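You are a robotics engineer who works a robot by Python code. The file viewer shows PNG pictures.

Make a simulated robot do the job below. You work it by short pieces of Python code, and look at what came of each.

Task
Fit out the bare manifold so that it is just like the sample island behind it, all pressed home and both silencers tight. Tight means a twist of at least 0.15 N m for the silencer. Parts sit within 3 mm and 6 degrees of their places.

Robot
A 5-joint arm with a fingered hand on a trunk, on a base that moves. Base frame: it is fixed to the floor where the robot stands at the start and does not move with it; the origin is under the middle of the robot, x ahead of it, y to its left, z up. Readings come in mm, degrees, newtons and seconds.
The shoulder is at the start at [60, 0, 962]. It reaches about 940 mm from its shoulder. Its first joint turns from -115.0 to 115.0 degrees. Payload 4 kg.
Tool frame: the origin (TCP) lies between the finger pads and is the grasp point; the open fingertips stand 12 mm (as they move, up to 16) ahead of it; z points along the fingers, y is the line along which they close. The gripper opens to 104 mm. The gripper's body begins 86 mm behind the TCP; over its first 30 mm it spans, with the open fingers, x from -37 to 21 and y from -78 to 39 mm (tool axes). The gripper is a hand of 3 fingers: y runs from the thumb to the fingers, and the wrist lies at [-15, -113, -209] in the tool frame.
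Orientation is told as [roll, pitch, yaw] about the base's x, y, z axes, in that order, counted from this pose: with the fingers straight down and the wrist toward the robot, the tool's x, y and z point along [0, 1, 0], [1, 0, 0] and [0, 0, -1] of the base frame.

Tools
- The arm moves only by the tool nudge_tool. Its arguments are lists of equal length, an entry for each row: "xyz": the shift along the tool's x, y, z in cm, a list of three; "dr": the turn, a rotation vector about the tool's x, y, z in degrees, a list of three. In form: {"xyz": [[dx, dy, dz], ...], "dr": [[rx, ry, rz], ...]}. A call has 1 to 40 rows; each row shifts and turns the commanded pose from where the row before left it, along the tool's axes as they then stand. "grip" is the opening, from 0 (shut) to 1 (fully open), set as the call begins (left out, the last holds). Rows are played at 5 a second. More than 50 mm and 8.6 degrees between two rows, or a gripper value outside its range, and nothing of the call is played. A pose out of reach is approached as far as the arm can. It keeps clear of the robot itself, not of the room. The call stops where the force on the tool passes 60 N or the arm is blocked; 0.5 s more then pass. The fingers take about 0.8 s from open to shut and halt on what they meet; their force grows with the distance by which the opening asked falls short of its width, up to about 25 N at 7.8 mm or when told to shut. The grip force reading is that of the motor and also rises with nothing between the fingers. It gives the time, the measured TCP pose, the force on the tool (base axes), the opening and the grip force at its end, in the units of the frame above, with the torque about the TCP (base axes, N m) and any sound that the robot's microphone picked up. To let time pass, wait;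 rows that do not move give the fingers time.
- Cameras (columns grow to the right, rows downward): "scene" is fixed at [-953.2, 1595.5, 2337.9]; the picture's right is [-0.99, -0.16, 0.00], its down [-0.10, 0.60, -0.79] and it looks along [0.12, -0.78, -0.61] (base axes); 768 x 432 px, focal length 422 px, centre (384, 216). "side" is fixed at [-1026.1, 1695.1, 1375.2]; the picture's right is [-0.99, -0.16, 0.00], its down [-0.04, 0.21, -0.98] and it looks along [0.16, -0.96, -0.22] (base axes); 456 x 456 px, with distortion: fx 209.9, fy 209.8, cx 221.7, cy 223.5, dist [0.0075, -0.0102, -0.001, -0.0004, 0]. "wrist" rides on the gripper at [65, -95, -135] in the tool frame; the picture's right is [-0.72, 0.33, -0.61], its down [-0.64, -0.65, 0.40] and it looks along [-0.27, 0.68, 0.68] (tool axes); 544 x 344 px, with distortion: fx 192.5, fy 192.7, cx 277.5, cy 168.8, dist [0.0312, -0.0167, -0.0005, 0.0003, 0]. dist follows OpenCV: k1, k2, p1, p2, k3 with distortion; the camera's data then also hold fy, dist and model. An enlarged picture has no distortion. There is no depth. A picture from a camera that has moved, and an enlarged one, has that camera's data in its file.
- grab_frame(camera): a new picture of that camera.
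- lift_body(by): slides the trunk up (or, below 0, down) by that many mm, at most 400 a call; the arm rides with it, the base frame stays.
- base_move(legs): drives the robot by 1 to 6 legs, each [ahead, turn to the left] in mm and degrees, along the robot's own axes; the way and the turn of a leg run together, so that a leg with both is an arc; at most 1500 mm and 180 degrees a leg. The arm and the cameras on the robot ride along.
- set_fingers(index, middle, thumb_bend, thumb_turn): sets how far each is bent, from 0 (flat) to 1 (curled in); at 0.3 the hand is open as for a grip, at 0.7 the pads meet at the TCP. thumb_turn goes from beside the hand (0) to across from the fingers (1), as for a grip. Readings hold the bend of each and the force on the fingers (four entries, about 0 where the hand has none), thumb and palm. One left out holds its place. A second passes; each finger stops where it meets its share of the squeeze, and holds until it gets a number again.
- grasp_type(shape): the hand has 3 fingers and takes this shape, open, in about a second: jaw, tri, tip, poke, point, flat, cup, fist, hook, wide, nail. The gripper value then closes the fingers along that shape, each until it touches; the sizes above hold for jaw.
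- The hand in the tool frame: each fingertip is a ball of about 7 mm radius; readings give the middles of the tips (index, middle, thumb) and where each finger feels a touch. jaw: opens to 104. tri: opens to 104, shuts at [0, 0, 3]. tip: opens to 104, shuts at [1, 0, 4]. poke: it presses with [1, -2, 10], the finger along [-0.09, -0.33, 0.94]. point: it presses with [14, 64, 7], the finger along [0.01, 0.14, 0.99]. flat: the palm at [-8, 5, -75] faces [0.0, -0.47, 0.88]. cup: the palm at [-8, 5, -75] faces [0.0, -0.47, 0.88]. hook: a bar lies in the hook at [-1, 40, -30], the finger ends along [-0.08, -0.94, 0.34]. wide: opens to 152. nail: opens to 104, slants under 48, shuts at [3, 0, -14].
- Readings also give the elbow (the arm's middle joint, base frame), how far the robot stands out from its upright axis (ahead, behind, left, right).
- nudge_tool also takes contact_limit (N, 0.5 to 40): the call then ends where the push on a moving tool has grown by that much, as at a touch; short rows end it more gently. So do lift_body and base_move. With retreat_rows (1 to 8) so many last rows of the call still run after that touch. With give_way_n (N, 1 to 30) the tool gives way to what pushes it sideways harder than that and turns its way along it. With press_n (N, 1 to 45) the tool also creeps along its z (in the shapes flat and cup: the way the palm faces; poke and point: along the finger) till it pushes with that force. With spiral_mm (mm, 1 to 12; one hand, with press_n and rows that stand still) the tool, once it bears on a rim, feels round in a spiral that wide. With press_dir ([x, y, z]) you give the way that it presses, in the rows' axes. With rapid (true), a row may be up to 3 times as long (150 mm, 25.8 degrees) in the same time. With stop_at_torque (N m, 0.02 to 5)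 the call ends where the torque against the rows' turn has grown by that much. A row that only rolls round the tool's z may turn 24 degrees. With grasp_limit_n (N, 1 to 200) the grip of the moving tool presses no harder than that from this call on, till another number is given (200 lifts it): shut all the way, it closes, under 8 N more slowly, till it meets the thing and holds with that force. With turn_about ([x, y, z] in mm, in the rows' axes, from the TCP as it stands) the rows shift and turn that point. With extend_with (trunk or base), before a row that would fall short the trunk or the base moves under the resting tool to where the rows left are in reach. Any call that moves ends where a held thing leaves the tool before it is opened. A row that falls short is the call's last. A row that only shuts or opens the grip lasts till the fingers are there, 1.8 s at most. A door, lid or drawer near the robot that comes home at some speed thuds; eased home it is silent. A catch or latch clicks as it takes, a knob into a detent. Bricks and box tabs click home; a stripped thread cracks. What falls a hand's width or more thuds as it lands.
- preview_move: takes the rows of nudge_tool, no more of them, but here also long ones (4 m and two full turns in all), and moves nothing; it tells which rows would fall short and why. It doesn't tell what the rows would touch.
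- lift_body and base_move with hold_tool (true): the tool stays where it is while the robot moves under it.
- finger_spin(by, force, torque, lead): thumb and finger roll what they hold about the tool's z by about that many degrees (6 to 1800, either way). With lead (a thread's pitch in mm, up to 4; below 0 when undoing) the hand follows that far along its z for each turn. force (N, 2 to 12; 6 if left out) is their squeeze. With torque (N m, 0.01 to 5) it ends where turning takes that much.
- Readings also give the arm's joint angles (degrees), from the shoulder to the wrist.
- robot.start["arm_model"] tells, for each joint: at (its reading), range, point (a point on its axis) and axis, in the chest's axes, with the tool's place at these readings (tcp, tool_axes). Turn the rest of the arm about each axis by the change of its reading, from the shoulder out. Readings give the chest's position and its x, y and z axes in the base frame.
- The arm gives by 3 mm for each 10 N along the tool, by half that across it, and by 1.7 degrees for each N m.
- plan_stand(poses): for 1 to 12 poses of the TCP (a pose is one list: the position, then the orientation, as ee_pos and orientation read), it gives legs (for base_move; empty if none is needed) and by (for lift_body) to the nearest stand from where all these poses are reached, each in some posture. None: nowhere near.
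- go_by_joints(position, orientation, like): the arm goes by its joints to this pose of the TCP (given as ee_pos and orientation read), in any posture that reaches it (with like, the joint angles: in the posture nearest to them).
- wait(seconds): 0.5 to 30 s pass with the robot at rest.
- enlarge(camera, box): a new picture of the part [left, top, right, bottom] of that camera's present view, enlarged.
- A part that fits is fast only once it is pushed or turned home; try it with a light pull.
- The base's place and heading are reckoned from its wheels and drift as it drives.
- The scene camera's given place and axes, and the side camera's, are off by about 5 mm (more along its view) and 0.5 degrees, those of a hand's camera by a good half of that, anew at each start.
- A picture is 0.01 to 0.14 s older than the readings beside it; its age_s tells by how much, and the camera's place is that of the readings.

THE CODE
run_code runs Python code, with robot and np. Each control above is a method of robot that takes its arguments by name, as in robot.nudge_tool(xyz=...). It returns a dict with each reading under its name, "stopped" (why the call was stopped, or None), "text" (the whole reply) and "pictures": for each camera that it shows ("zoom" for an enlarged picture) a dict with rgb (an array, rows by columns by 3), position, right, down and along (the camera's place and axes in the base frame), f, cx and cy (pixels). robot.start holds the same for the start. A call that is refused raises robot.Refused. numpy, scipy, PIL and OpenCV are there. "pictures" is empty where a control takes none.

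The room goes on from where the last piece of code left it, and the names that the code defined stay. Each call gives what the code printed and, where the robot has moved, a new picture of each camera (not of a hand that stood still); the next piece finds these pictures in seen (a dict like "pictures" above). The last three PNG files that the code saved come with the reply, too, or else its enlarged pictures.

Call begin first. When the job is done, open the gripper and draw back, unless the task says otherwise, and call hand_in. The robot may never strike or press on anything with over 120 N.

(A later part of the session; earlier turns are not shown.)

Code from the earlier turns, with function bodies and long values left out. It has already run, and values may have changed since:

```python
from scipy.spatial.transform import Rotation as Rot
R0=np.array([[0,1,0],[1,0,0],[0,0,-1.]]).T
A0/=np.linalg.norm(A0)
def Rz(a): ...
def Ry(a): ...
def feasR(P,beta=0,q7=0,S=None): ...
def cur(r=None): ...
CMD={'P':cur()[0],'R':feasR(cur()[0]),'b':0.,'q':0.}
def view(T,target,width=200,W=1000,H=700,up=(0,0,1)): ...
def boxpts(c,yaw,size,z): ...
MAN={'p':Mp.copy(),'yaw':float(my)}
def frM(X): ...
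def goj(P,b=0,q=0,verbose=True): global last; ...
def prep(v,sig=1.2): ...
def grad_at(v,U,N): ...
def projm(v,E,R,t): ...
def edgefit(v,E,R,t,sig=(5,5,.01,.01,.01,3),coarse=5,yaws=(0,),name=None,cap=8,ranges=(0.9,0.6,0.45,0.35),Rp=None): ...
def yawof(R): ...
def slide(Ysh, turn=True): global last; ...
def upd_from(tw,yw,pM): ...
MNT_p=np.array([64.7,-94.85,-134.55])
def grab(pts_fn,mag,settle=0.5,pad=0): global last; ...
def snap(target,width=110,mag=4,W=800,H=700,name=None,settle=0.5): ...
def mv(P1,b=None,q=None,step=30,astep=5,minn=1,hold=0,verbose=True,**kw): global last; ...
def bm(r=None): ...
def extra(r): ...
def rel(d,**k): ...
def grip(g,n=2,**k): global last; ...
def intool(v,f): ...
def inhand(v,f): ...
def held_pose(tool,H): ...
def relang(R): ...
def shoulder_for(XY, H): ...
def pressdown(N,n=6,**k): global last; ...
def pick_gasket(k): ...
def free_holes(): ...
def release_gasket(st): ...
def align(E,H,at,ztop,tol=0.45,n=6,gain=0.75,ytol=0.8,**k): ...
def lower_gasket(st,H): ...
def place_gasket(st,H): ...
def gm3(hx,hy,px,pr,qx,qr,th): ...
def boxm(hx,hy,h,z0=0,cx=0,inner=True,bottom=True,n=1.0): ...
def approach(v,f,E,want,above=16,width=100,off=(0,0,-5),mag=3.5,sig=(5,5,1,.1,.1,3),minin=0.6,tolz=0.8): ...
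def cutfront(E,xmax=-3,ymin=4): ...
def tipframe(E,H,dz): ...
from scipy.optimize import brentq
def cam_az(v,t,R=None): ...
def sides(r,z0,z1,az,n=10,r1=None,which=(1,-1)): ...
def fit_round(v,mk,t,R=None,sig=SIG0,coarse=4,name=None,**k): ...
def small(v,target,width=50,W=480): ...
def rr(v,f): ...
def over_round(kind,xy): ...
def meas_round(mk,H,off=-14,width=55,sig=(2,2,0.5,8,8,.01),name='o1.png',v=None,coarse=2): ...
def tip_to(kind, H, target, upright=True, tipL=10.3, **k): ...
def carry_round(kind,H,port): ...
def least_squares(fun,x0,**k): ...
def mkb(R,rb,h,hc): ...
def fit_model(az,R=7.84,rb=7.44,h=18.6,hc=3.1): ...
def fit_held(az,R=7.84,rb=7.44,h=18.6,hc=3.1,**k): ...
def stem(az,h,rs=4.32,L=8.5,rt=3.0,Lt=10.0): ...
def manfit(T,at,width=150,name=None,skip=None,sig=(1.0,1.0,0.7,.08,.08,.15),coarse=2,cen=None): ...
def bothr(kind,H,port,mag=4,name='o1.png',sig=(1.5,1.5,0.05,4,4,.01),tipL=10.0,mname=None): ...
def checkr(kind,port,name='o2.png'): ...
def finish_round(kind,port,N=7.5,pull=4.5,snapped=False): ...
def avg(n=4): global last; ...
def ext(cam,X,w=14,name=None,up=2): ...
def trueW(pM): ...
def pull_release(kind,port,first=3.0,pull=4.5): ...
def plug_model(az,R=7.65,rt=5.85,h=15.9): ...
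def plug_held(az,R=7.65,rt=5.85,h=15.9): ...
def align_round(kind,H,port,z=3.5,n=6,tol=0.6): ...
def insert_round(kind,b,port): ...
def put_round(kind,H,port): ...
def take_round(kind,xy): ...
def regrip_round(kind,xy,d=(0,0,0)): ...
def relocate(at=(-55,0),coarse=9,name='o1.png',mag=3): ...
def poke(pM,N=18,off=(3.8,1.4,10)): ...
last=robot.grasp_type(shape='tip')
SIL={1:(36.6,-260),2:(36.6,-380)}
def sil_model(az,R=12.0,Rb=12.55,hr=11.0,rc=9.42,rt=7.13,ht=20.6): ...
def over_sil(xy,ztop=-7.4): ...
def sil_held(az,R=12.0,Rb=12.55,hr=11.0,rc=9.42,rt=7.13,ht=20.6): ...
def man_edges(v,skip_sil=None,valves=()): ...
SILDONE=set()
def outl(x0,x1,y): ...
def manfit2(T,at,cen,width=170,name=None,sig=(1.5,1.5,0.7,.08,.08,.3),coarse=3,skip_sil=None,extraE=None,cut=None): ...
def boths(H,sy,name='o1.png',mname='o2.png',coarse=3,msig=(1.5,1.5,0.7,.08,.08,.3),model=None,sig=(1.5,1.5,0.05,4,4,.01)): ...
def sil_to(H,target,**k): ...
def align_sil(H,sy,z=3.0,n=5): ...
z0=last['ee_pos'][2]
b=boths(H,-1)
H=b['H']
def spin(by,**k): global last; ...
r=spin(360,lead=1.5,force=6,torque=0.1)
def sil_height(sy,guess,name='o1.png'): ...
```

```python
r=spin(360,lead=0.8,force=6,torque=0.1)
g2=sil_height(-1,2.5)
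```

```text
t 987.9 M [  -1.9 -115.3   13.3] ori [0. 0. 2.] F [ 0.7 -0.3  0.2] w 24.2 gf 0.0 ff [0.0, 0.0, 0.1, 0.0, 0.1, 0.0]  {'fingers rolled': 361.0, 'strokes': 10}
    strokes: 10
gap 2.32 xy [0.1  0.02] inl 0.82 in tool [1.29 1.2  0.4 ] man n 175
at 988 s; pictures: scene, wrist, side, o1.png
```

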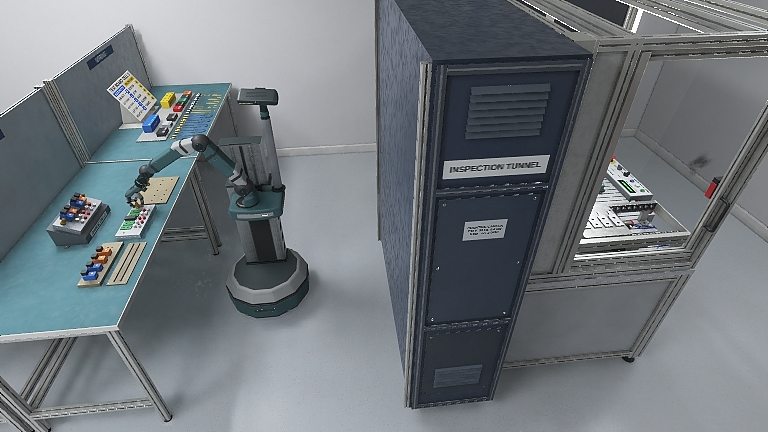

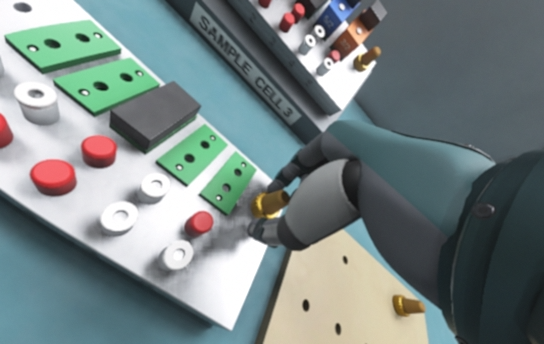

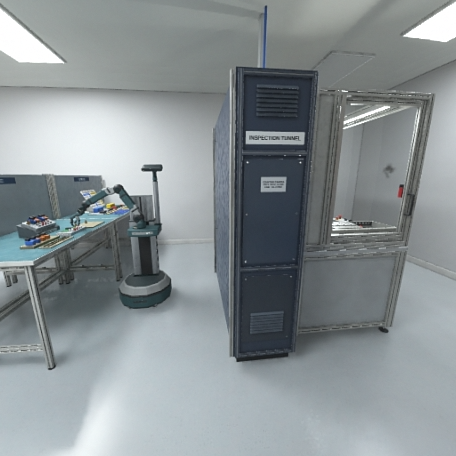

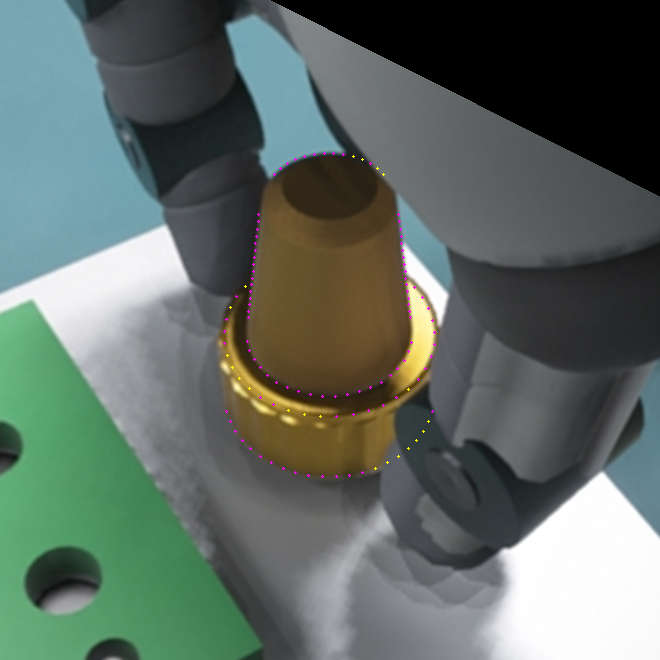

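```python
r=spin(520,lead=1.4,force=7,torque=0.1);print(r['text'][:120]);print(r['text'][-300:])
g3=sil_height(-1,0)
```

```text
t 1014.2 M [   1.2 -114.7   11.8] ori [ 0.  -0.2  1.9] F [ 0.7 -0.3  4. ] w 18.7 gf 9.1 ff [12.1, 0.0, 0.0, 0.0, 9.4, 0.1] STOP the wrist has no room to roll {'touch': [[1.0, 14.3, 6.7], None, [0.1, -13.2, 2.8]], 'fingers rolled': 328.0, 'strokes': 9}
    the wrist has no room to roll
clock: 1014.2
ee_pos: [741.0, -63.0, 902.9]
orientation: [0.0, -0.2, 21.6]
ft_force: [0.4, -0.9, 5.1]
mean force: [0.74,
-475.0, 515.0]
robot x, y, heading: [207.1, -355.4, 109.8]
stands out: [286.0, 286.0, 326.0, 647.0]
chest position: [204.0, -356.9, 963.0]
chest axes: [[-0.3413, 0.94, 0.0001], [-0.94, -0.3413, -0.0003], [-0.0002, -0.0002, 1.0]]
fingers rolled: 328.0
strokes: 9
stopped: the wrist has no room to roll
gap 0.75 xy [ 0.06 -0.01] inl 0.65 in tool [ 1.23 -0.21 -0.01] man n 171
at 1015 s; pictures: scene, wrist, side, o1.png
```

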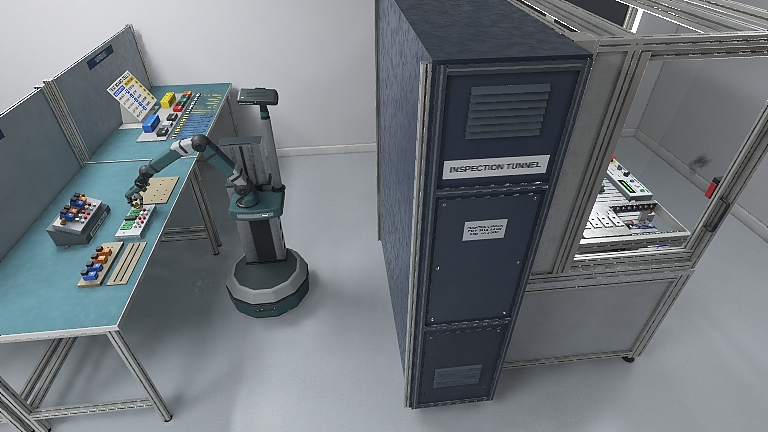

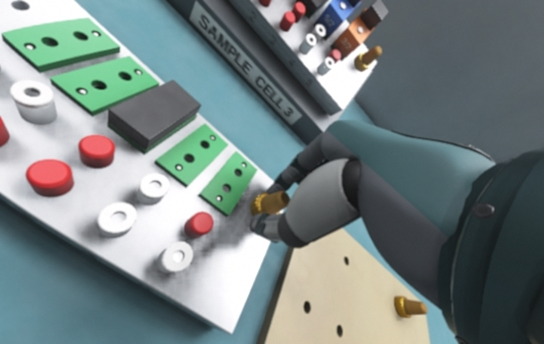

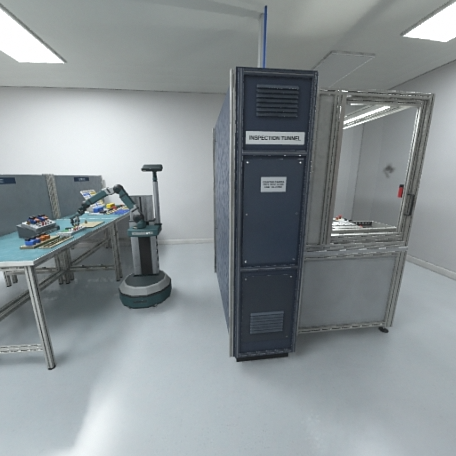

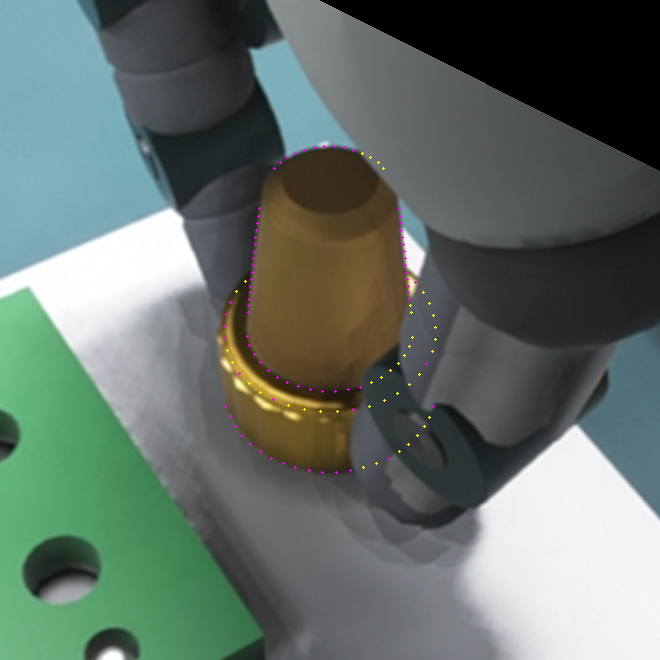

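```python
grip(0.32,n=3,grasp_limit_n=200);CMD.update(P=cur()[0])
rel([0,0,1.2],hold=2);avg(2)
g=sil_height(-1,0.5)
r=spin(120,force=12,torque=0.2);print(r['text'][-200:])
g3=sil_height(-1,0.5)
```

```text
t 1016.3 M [   1.1 -114.8   11.7] ori [0. 0. 2.] F [ 0.1 -0.1  0.7] w 36.3 gf 0.0 ff [0.0, 0.1, 0.1, 0.1, 0.1, 0.1]  
t 1017.0 M [   1.  -113.    12.7] ori [0. 0. 2.] F [ 0.2 -0.   0.2] w 36.2 gf 0.0 ff [0.0, 0.0, 0.1, 0.0, 0.0, 0.0]  
F [ 0.23  0.04 -0.01] M [-0.009, 0.003, 0.005] ff [0.05 0.05 0.05 0.1  0.05 0.05] touch [[nan, nan, nan], [nan, nan, nan], [nan, nan, nan]] pos [   0.96 -112.97   12.64]
gap 0.85 xy [0.09 0.01] inl 0.80 in tool [ 1.33 -0.32  0.56] man n 163
t 1055.5 M [   0.5 -111.3   12.9] ori [-1.5  0.   4.2] F [-0.3  0.1 -0.2] w 41.7 gf 0.1 ff [0.0, 0.0, 0.1, 0.1, 0.0, 0.1] STOP it turns too hard, or the strokes slip, at about 0.03 N m {'fingers rolled': 36.0, 'strokes': 2}
    it turns too hard, or the strokes slip, at about 0.03 N m
04.3, -356.8, 963.0]
chest axes: [[-0.3413, 0.94, 0.0], [-0.94, -0.3413, 0.0001], [0.0001, 0.0, 1.0]]
fingers rolled: 36.0
strokes: 2
stopped: it turns too hard, or the strokes slip, at about 0.03 N m
gap 0.97 xy [0.07 0.04] inl 0.64 in tool [-1.35 -0.89  0.55] man n 171
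at 1056 s; pictures: scene, wrist, side, o1.png
```

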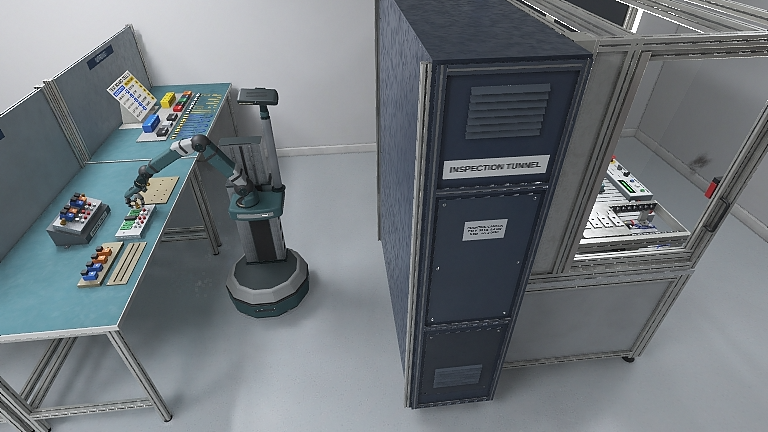

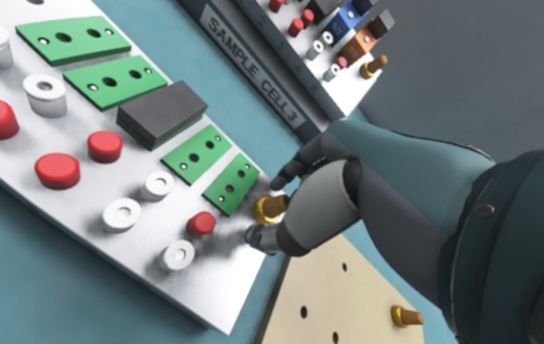

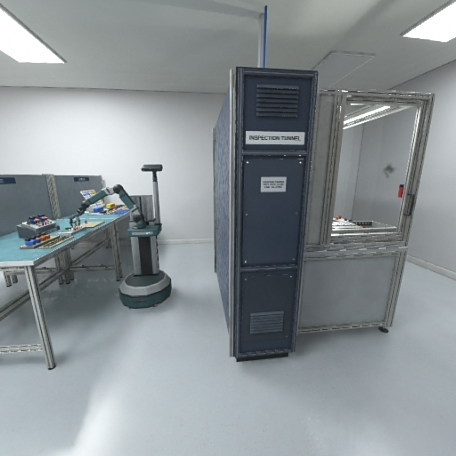

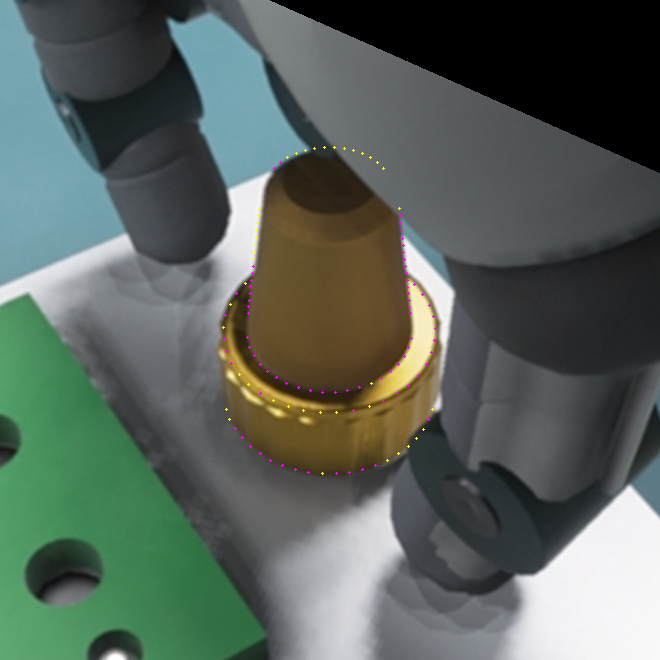

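```python
CMD.update(P=cur()[0],R=cur()[1])
last=robot.nudge_tool(xyz=[[0,0,-1.0]]*4,dr=[[0,0,0]]*4);bm()
last=robot.grasp_type(shape='tip');grip(0.36,n=1)
def bq(q): return brentq(lambda b:(Ry(b)@Rot.from_rotvec(A0*np.radians(q)).as_matrix()@R0)[2,1],-15,15)
GP=np.array([0.8,0,3.3])
def tcp_for(X,q):
    P=np.array(X,float)
    for i in range(3): P=np.array(X)-feasR(P,bq(q),q)@GP
    return P
def setup_twist(sy,q0,zc=9.6,first=True):
    X=frM([0,sy*112.6,zc])
    if first:
        goj(tcp_for(X+[0,0,42],q0),b=bq(q0),q=q0,verbose=False)
    for up in ((12,0,0) if first else (0,)):
        t=frM([0,sy*112.6,11.8]);v=snap(t+[0,0,3],66,6,660,660);f=fit_round(v,sil_model,t,coarse=3.5,name='o1.png');assert f['inl']>0.5
        Xg=np.array([f['t'][0],f['t'][1],X[2]+up]);P,R=v['tool'];d=Xg-(P+R@GP);print('%.2f'%f['inl'],'d',d@Rz(MAN['yaw']))
        if np.abs(d).max()>0.6: r=mv(CMD['P']+d,step=3,contact_limit=3,verbose=False)
    bm()
    return CMD['P']+CMD['R']@GP
def torque(n=4):
    global last
    Ms=[];Fs=[]
    for i in range(n):
        last=robot.wait(seconds=0.5);Ms.append(last['moment']);Fs.append(last['mean force'])
        if last.get('heard'): print('HEARD',last['heard'])
    M=np.mean(Ms,0)@Rz(MAN['yaw']);F=np.mean(Fs,0)@Rz(MAN['yaw'])
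    print('q %.1f yaw %.1f Mz %.3f'%(CMD['q'],last['orientation'][2]-MAN['yaw'],M[2]),'Mxy',M[:2],'F',F.round(1),'ff',last['finger forces'][0],last['finger forces'][4],'tips',last['fingertips'][0],last['fingertips'][2],'touch',last.get('touch'))
    return M[2],F
def twist_to(X,q):
    r=mv(tcp_for(X,q),b=bq(q),q=q,astep=1.5,verbose=False)
    if r.get('heard') or r['stopped']: bm()
    return r
XG=setup_twist(-1,-18)
```

```text
t 1057.2 M [   0.1 -111.3   51.9] ori [-1.5 -0.1  4.2] F [-0.9 -0.6 -0.2] w 41.7 gf 0.0 ff [0.0, 0.1, 0.1, 0.0, 0.0, 0.0]  
t 1059.9 M [  -0.6 -111.    51.6] ori [-1.5  0.   4.2] F [0.1 0.2 0. ] w 37.4 gf 0.1 ff [0.0, 0.0, 0.0, 0.0, 0.0, 0.0]  
0.86 d [ -0.72  -0.47 -30.22]
0.86 d [  0.49   0.93 -11.77]
0.64 d [-0.05  0.09  0.25]
t 1066.0 M [  -1.  -113.    13.5] ori [-11.1  -0.2  17.4] F [-0.1  0.1 -0. ] w 37.9 gf 0.1 ff [0.0, 0.1, 0.0, 0.1, 0.0, 0.1]
at 1066 s; pictures: scene, wrist, side, o1.png
```

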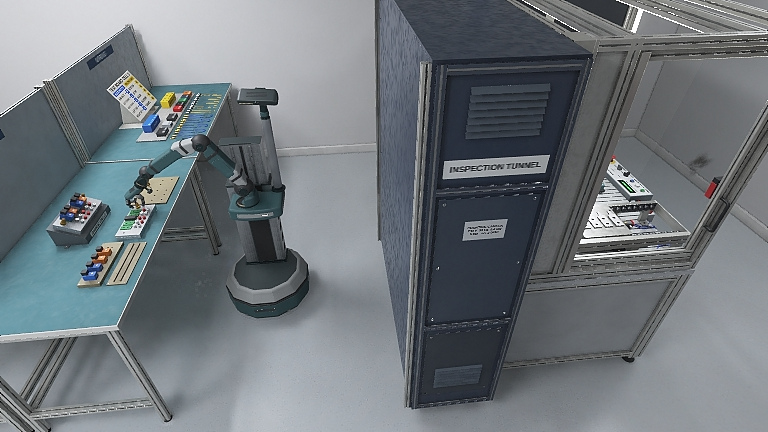

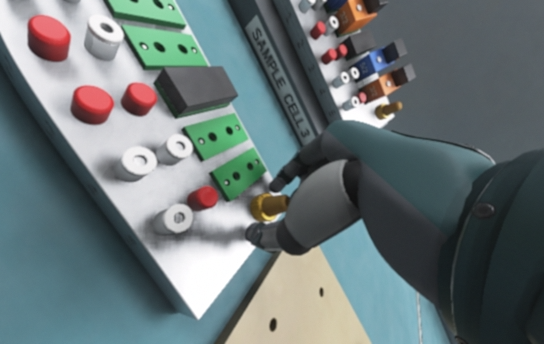

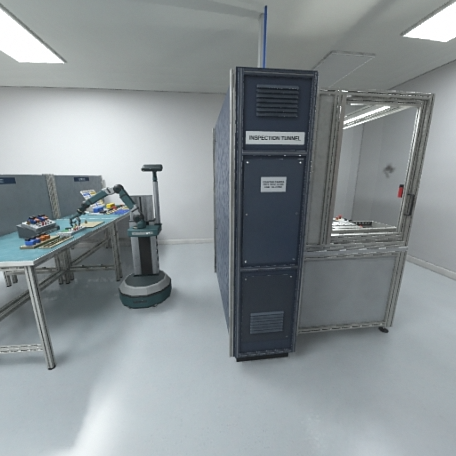

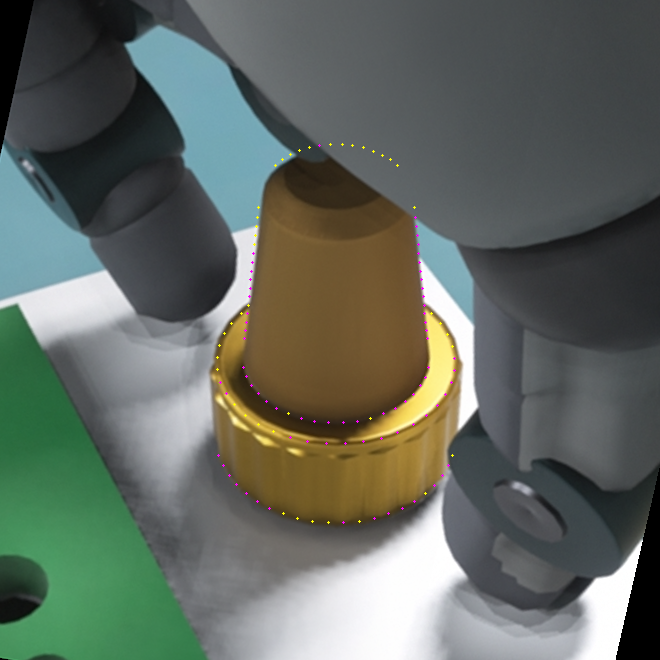

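```python
rel([0,0,-1.0],hold=1);XG=CMD['P']+CMD['R']@GP
torque(6)
grip(0.0,n=8,grasp_limit_n=200);torque()
for q in (-14,-10,-6,-2,2,6,10):
    twist_to(XG,q);Mz,F=torque()
    if Mz>0.21 or np.abs(F).max()>15: break
```

```text
t 1066.5 M [  -0.5 -113.1   12.9] ori [-11.1  -0.2  17.4] F [-0.9  0.7 -1.4] w 37.9 gf 0.0 ff [0.1, 0.0, 0.1, 0.1, 0.0, 0.0]  
q -18.0 yaw 17.4 Mz -0.005 Mxy [-0.01 -0.01] F [ 0. -0. -0.] ff 0.0 0.1 tips [0.9, 24.8, 4.0] [-0.9, -27.3, 3.3] touch None
t 1072.1 M [  -0.2 -112.7   12.8] ori [-11.1  -0.2  17.4] F [-0.   0.2  0.2] w 20.1 gf 11.0 ff [10.0, 0.1, 0.0, 0.0, 10.1, 0.0]  {'touch': [[-0.7, 12.7, 4.2], None, [-0.4, -13.3, 3.2]]}
q -18.0 yaw 17.4 Mz 0.000 Mxy [-0.    0.02] F [-0.5  0.6 -0. ] ff 10.0 10.2 tips [0.3, 15.8, 3.9] [0.2, -17.8, 3.0] touch [[-1.0, 11.8, 4.8], None, [-0.7, -12.6, 2.5]]
q -14.0 yaw 14.2 Mz 0.015 Mxy [-0.   -0.02] F [-0.2  2.2  0.2] ff 15.0 14.9 tips [-0.2, 15.7, 4.7] [0.0, -16.6, 2.4] touch [[0.3, 12.4, 3.8], None, [-0.4, -11.4, 2.8]]
q -10.0 yaw 11.0 Mz 0.105 Mxy [ 0.02 -0.  ] F [-1.2  2.3  0. ] ff 23.6 22.9 tips [1.3, 16.2, 4.6] [-0.5, -17.2, 2.0] touch [[0.6, 12.5, 4.1], None, [-0.5, -12.1, 2.0]]
q -6.0 yaw 7.7 Mz 0.197 Mxy [ 0.01 -0.03] F [ 0.5  0.1 -2.1] ff 24.1 21.2 tips [0.5, 16.2, 3.9] [-0.5, -17.3, 2.1] touch [[-1.3, 12.4, 4.8], None, [-0.4, -13.1, 2.4]]
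q -2.0 yaw 4.3 Mz 0.268 Mxy [ 0.02 -0.01] F [ 2.8  2.8 -0.2] ff 24.4 21.1 tips [0.5, 16.2, 3.9] [0.3, -17.1, 2.3] touch [[-0.4, 13.1, 4.4], None, [0.2, -12.0, 0.9]]
at 1087 s; pictures: scene, wrist, side
```

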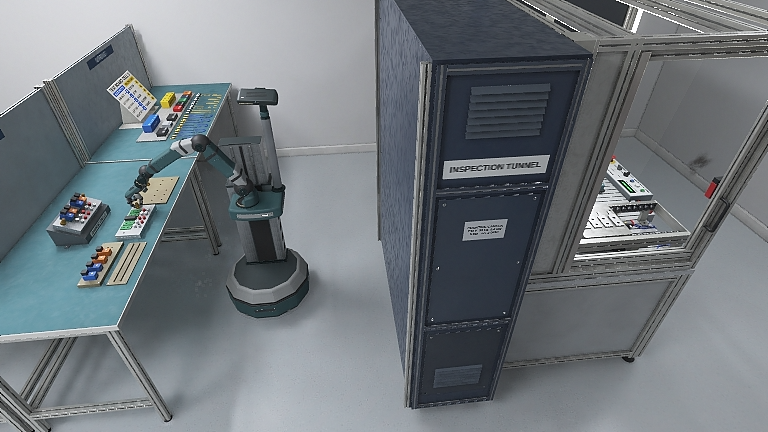

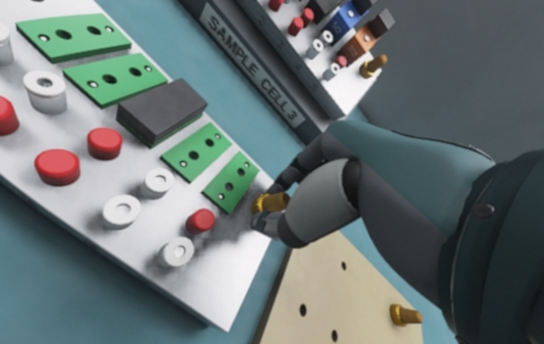

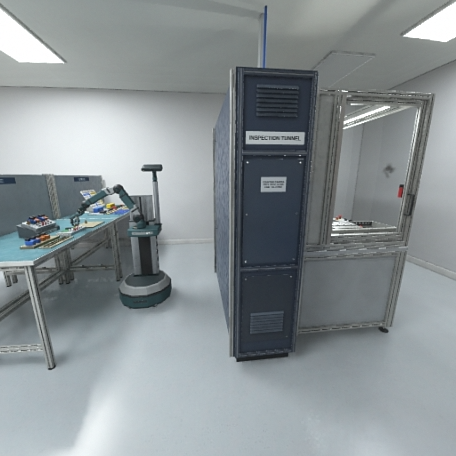

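```python
torque(6)
grip(0.36,n=4);torque(2)
g=sil_height(-1,0.5)
rel([0,0,45],step=8,verbose=False);SILDONE.add(-1)
mv(frM([-40,-135,55]),b=0,q=0,verbose=False)
v=snap(frM([0,-112.6,12]),70,6,700,700,name='o2.png')
```

```text
q -2.0 yaw 4.3 Mz 0.253 Mxy [ 0.02 -0.04] F [ 3.1  2.7 -0.2] ff 24.5 21.3 tips [0.5, 16.2, 3.9] [0.3, -17.1, 2.3] touch [[-0.8, 12.9, 4.2], None, [-0.3, -12.5, 1.8]]
t 1093.6 M [   0.  -108.8   10.3] ori [-1.2 -0.2  4.1] F [ 0.  -0.7  0.2] w 39.2 gf 0.1 ff [0.2, 0.0, 0.1, 0.0, 0.0, 0.0]  
q -2.0 yaw 4.1 Mz -0.020 Mxy [-0.01 -0.01] F [-0.  -0.   0.3] ff 0.4 0.0 tips [0.1, 26.2, 3.7] [0.1, -26.2, 3.7] touch [[1.9, 28.5, 12.4], None, None]
gap 0.97 xy [0.06 0.03] inl 0.64 in tool [-3.89 -0.78 -0.37] man n 154
at 1098 s; pictures: scene, wrist, side, o1.png, o2.png
```

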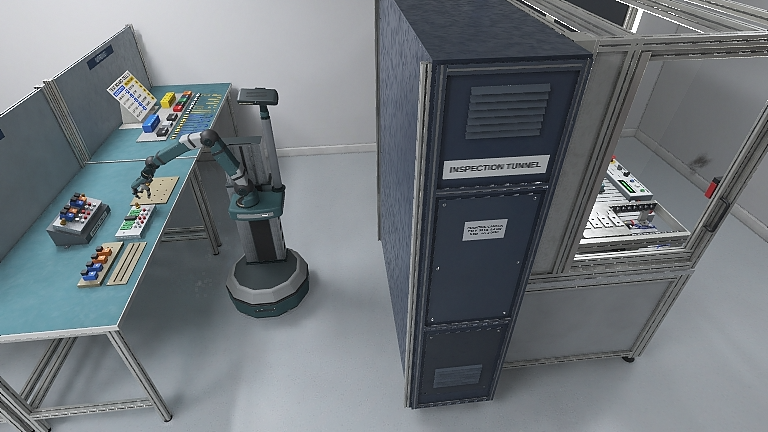

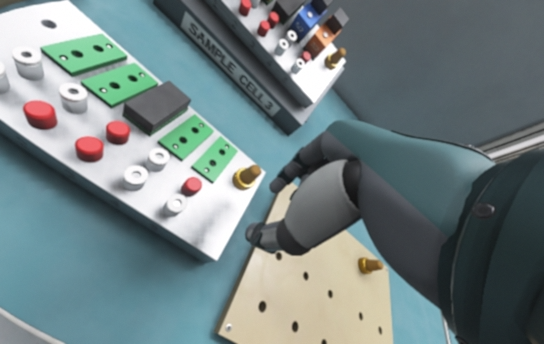

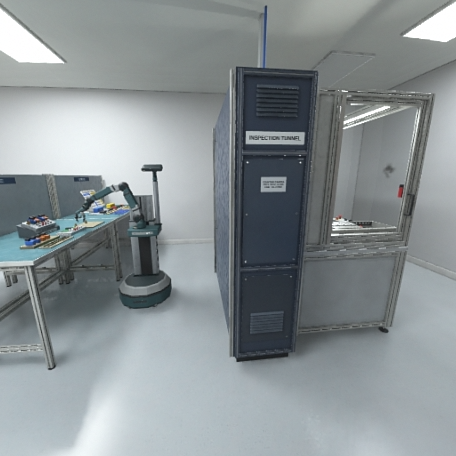

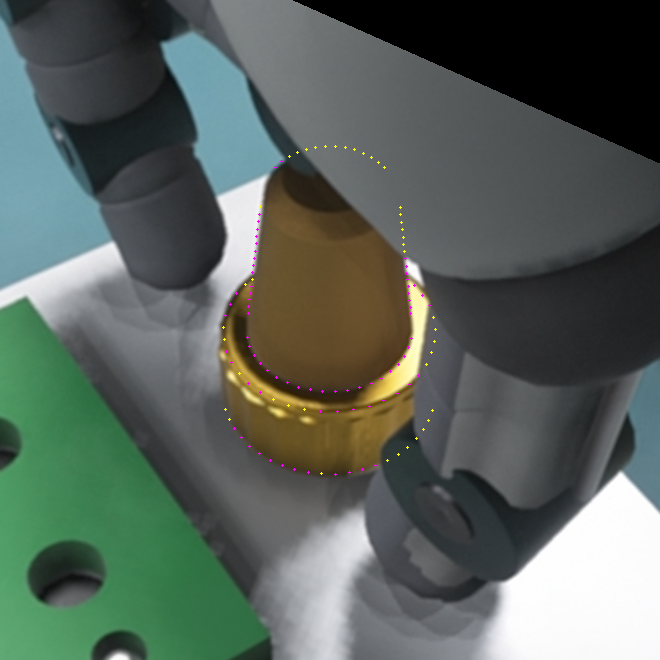

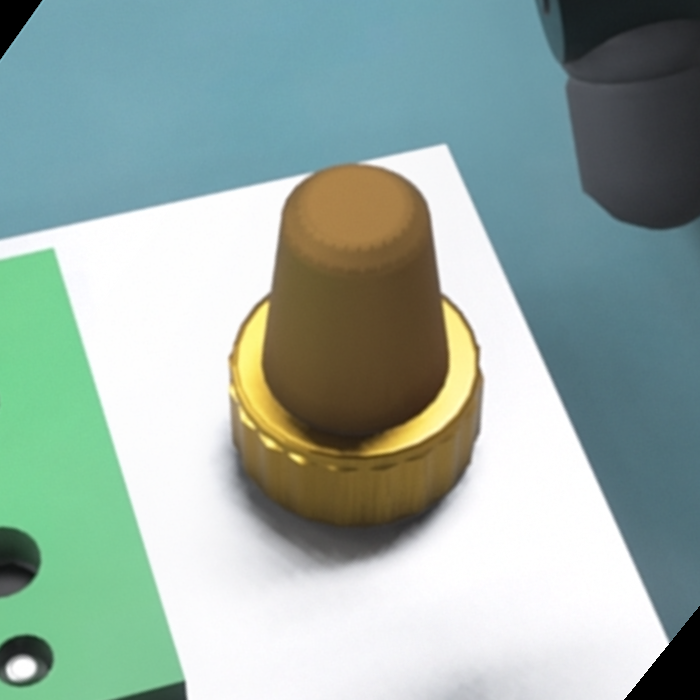

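```python
mv(frM([0,-200,75]),verbose=False,grip=0.42);mv(frM([36.6,-380,70]),verbose=False)
goj(frM([36.6,-380,48]),verbose=False)
v,f=over_sil(SIL[2]);print(last['fingertips'])
H=inhand(v,f)
grip(0.0,n=12,grasp_limit_n=8)
ff=last['finger forces'];assert ff[0]>3 and ff[4]>3
r=rel([0,0,8],step=1,contact_limit=6);assert not r['stopped']
r=rel([0,0,25],step=4)
v,f,H=meas_round(sil_held,H,off=0,width=70,sig=(2.5,2.5,0.05,6,6,.01),coarse=3,name='o2.png')
```

```text
0.85 [  35.85 -380.26   -7.4 ]
0.80 [ 0.11  0.17 12.79]
t 1108.0 M [  37.9 -380.5   -7. ] ori [ -0.1   0.1 -20.9] F [-0.5  0.3  0. ] w 40.5 gf 0.0 ff [0.4, 0.0, 0.0, 0.1, 0.1, 0.0] STOP stopped in row 9: the force on the tool changed by as much as was asked; the commanded pose now lies on the row's line, as far alo {'touch': [[3.2, 29.4, 11.9], None, None], 'stopped in row 9': "the force on the tool changed by as much as was asked; the commanded pose now lies on the row's line, as far along as the tool got"}
0.77 [ 0.17 -0.74  0.56] [  37.9  -382.08   -5.46] [0.1, 0.0, 0.0, 0.0, 0.0, 0.0]
[[-0.1, 26.7, 4.7], [-10.1, -3.5, -47.4], [0.1, -28.4, 3.1]]
t 1112.6 M [  38.  -382.1   -5.7] ori [ -0.2   0.1 -20.9] F [-0.2  0.   0.1] w 21.4 gf 8.0 ff [7.2, 0.0, 0.0, 0.1, 7.3, 0.0]  {'touch': [[0.0, 10.0, 4.3], None, [-0.1, -15.8, 3.2]]}
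t 1114.7 M [  36.9 -382.5    1.2] ori [ -0.2   0.1 -20.9] F [-0.4  0.   0.4] w 21.4 gf 7.9 ff [7.2, 0.1, 0.1, 0.0, 7.3, 0.0]  {'touch': [[0.0, 8.5, 3.7], None, [0.6, -15.3, 3.2]]}
t 1116.6 M [  37.1 -381.8   28.4] ori [ -0.2   0.1 -20.9] F [ 0.2  0.3 -0.9] w 21.4 gf 7.9 ff [7.3, 0.0, 0.1, 0.1, 7.3, 0.1]  {'touch': [[0.4, 9.9, 3.7], None, [-0.4, -14.9, 2.5]]}
held t [ 0.6  -1.58  1.56] axis [ 1.12 -1.24] inl 0.87 rms 0.09 sd [0.1  0.07 0.05 0.41 0.44 0.01]
at 1117 s; pictures: scene, wrist, side, o1.png, o2.png
```

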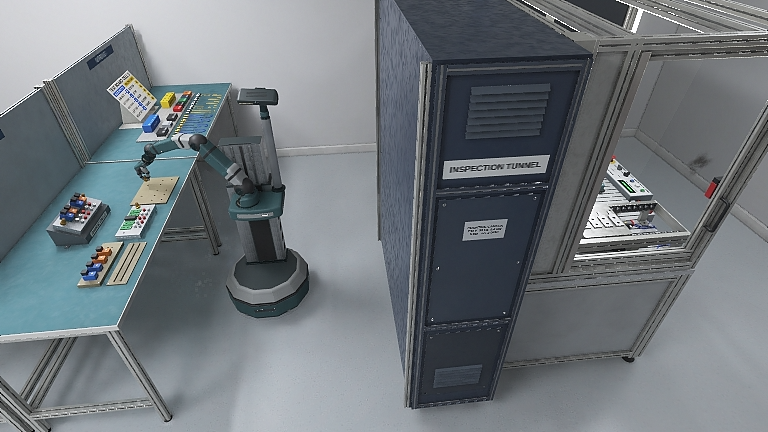

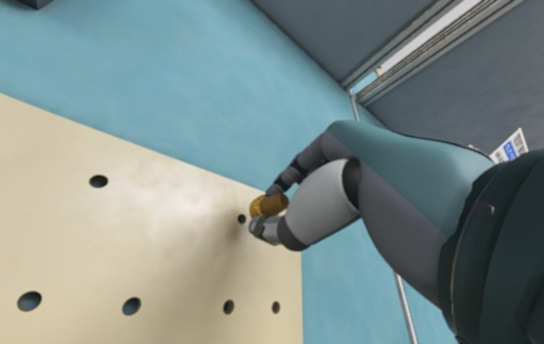

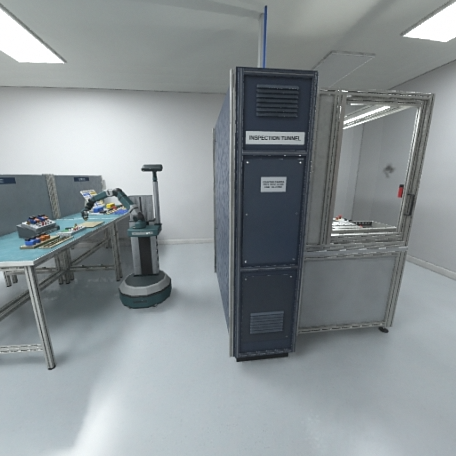

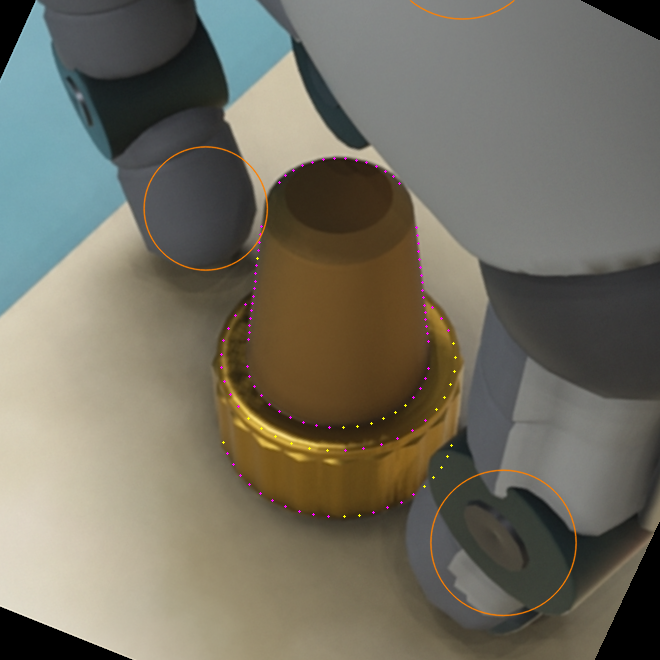

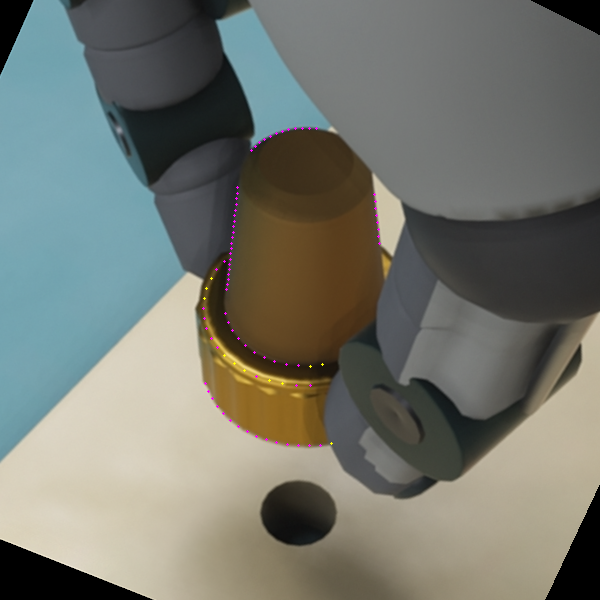

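```python
H['t']=H['t']+(MNT_p-H['t'])*0.9/136
rel([0,0,58],verbose=False);mv(frM([0,-136,86]),verbose=False)
slide(92)
mv(frM([-10,100,75]),verbose=False)
T,tool=grab(lambda cam:boxpts(frM([-30,70,5]),MAN['yaw'],(130,140),MAN['p'][2]+5),3)
m=manfit2(T,(0,112.6),(-30,80,5),width=200,sig=(10,10,.7,.08,.08,1.5),coarse=9,name='o3.png');print(m['x'],m['n'])
upd_from(m['R']@[0,112.6,0]+m['t'],yawof(m['R']),[0,112.6,0]);assert m['n']>120
sil_to(H,frM([0,112.6,30]),verbose=False);sil_to(H,frM([0,112.6,7]),step=8)
b=align_sil(H,1);H=b['H']
```

```text
slide -> (array([-605.27,   35.06]), array([-605.9 ,   95.06]), np.float64(90.59944549131271)) None
[-1.78  0.12  0.15 -0.    0.05  0.2 ] 250
t 1125.2 M [ -0.4 109.7  24.4] ori [ 0.   0.2 -0.4] F [ 0.1 -0.5 -0.5] w 18.1 gf 8.5 ff [6.8, 0.0, 0.0, 0.0, 6.7, 0.1]  {'touch': [[-0.3, 10.8, 4.1], None, [0.9, -14.1, 2.8]]}
tip err [-0.34 -2.32  6.37] axis [-0.6   0.66] | inl 0.80 H [ 1.51 -1.27  0.66] | man n 196 x [-0.38 -0.05  0.23 -0.03  0.05 -0.03] sd [0.04 0.06 0.13]
tip err [ 0.11 -0.96  3.35] axis [-0.77  0.54] | inl 0.83 H [ 1.51 -1.21  0.66] | man n 191 x [ 0.06  0.21  1.09 -0.03  0.04 -0.06] sd [0.04 0.07 0.14]
tip err [-0.03 -0.9   2.56] axis [1.03 0.81] | inl 0.81 H [ 0.76 -1.15  0.66] | man n 183 x [ 0.92  0.25 -0.13 -0.01  0.01 -0.03] sd [0.05 0.07 0.13]
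tip err [0.33 0.84 2.98] axis [0.35 0.32] | inl 0.83 H [ 1.41 -1.35  0.66] | man n 187 x [-0.48  0.01  0.2  -0.01  0.02 -0.02] sd [0.05 0.07 0.14]
tip err [ 0.35 -0.27  2.64] axis [0.27 0.5 ] | inl 0.83 H [ 1.37 -1.31  0.65] | man n 184 x [-0.42 -0.38  0.4  -0.01  0.02 -0.07] sd [0.05 0.07 0.13]
at 1131 s; pictures: scene, wrist, side, o3.png, o2.png, o1.png
```

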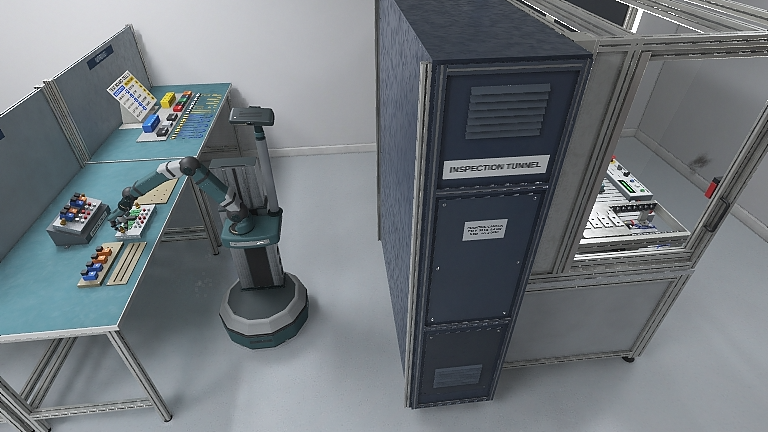

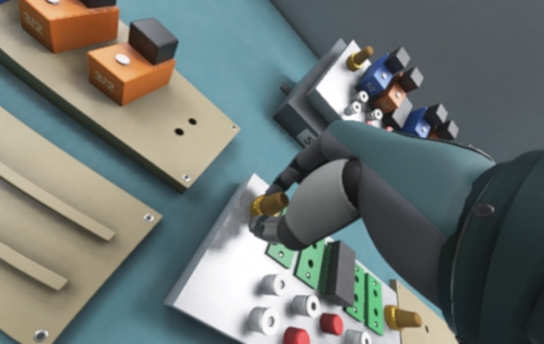

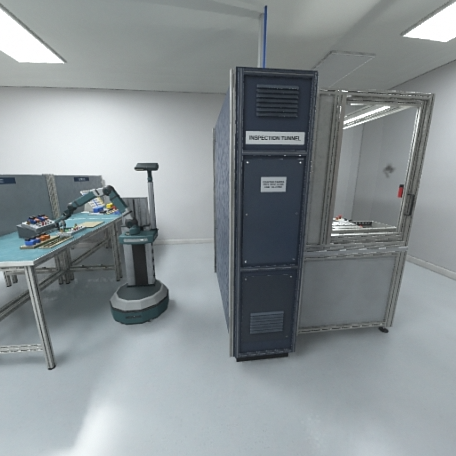

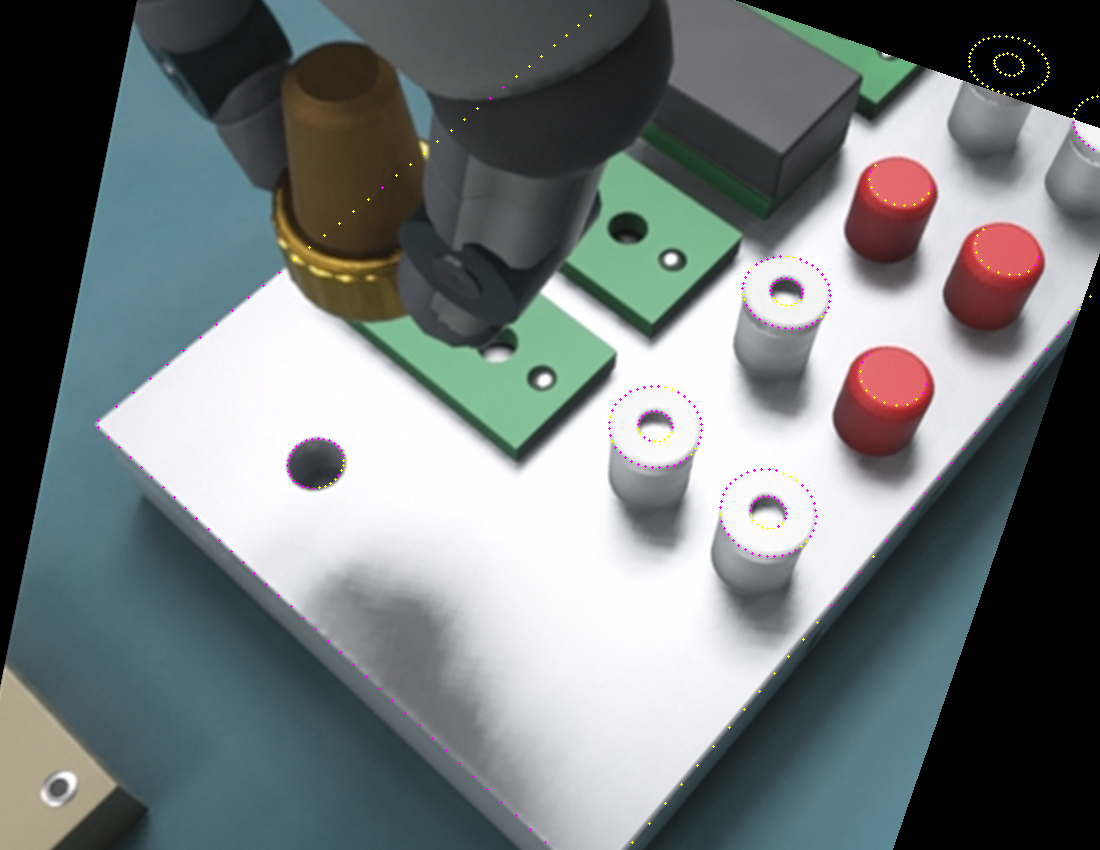

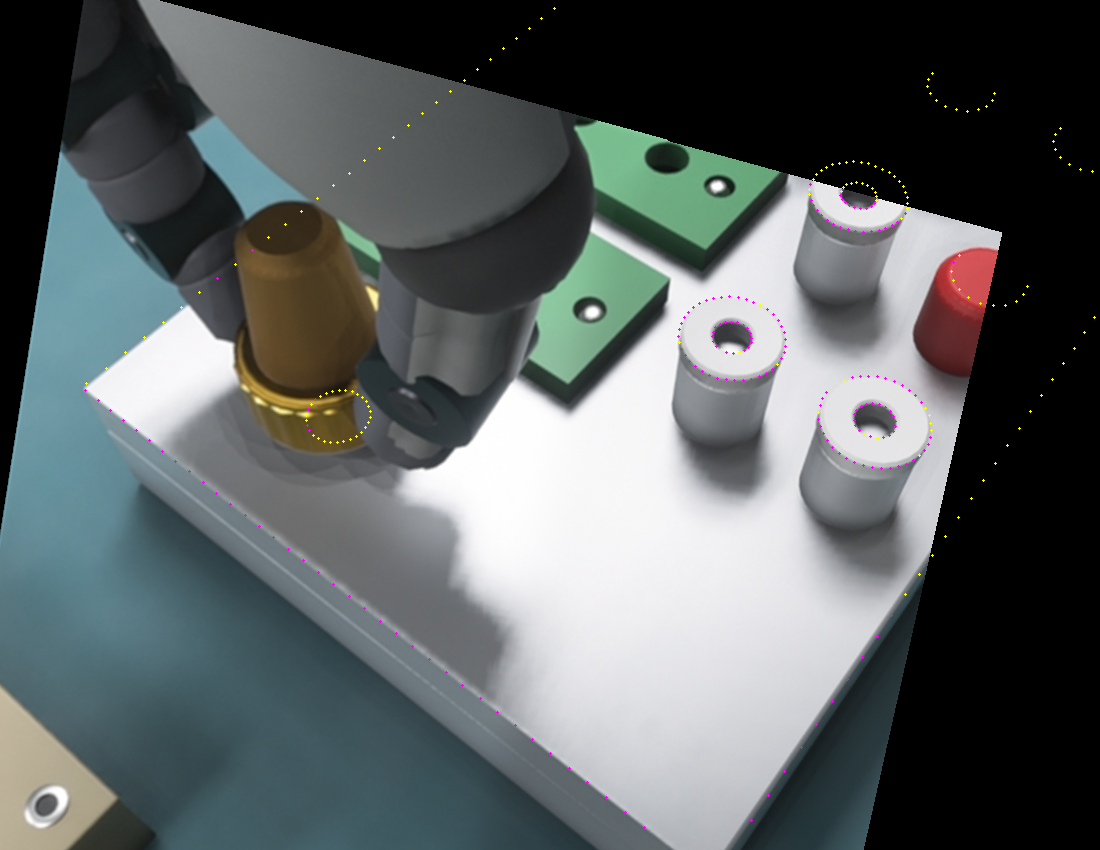

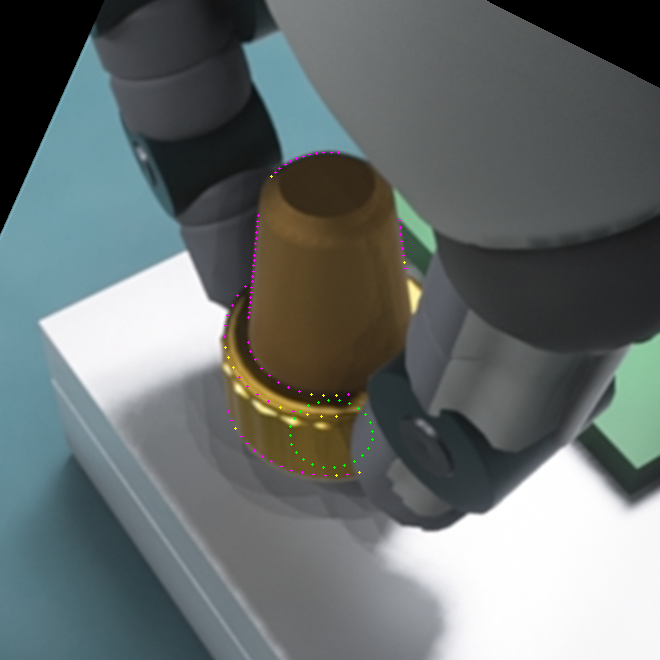

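```python
z0=last['ee_pos'][2]
r=rel([0,0,-9],step=0.6,contact_limit=3);print('went',z0-r['ee_pos'][2])
pressdown(2,n=5);avg(2)
b=boths(H,1,sig=(1.5,1.5,.05,4,4,.01));H=b['H']
```

```text
t 1132.2 M [  2.  112.9  18.1] ori [-0.1  0.1  0.1] F [ 1.2 -2.5 -1.3] w 19.4 gf 8.1 ff [7.1, 0.1, 0.0, 0.1, 6.2, 0.1] STOP stopped in row 6: the force on the tool changed by as much as was asked; the commanded pose now lies on the row's line, as far alo {'touch': [[-0.2, 11.0, 4.8], None, [0.7, -14.1, 2.1]], 'stopped in row 6': "the force on the tool changed by as much as was asked; the commanded pose now lies on the row's line, as far along as the tool got"}
went 3.2999999999999545
t 1133.4 M [  1.8 113.2  17.7] ori [0.  0.  0.1] F [ 1.6 -2.4  1.2] w 19.4 gf 7.8 ff [7.8, 0.0, 0.1, 0.1, 6.1, 0.0]  {'touch': [[-0.1, 11.1, 3.8], None, [0.8, -13.3, 2.0]]}
F [ 2.22 -2.6   1.42] M [-0.029, -0.021, 0.01] ff [7.75 0.   0.   0.05 5.9  0.05] touch [[-0.2, 11.0, 3.6], [nan, nan, nan], [0.5, -13.2, 2.5]] pos [  1.8  113.2   17.74]
tip err [ 0.88 -0.28 -0.22] axis [-1.75  0.58] | inl 0.86 H [ 0.76 -0.9   0.65] | man n 191 x [ 0.05  0.79 -0.2   0.    0.03  0.01] sd [0.05 0.07 0.14]
at 1135 s; pictures: scene, wrist, side, o2.png, o1.png
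```

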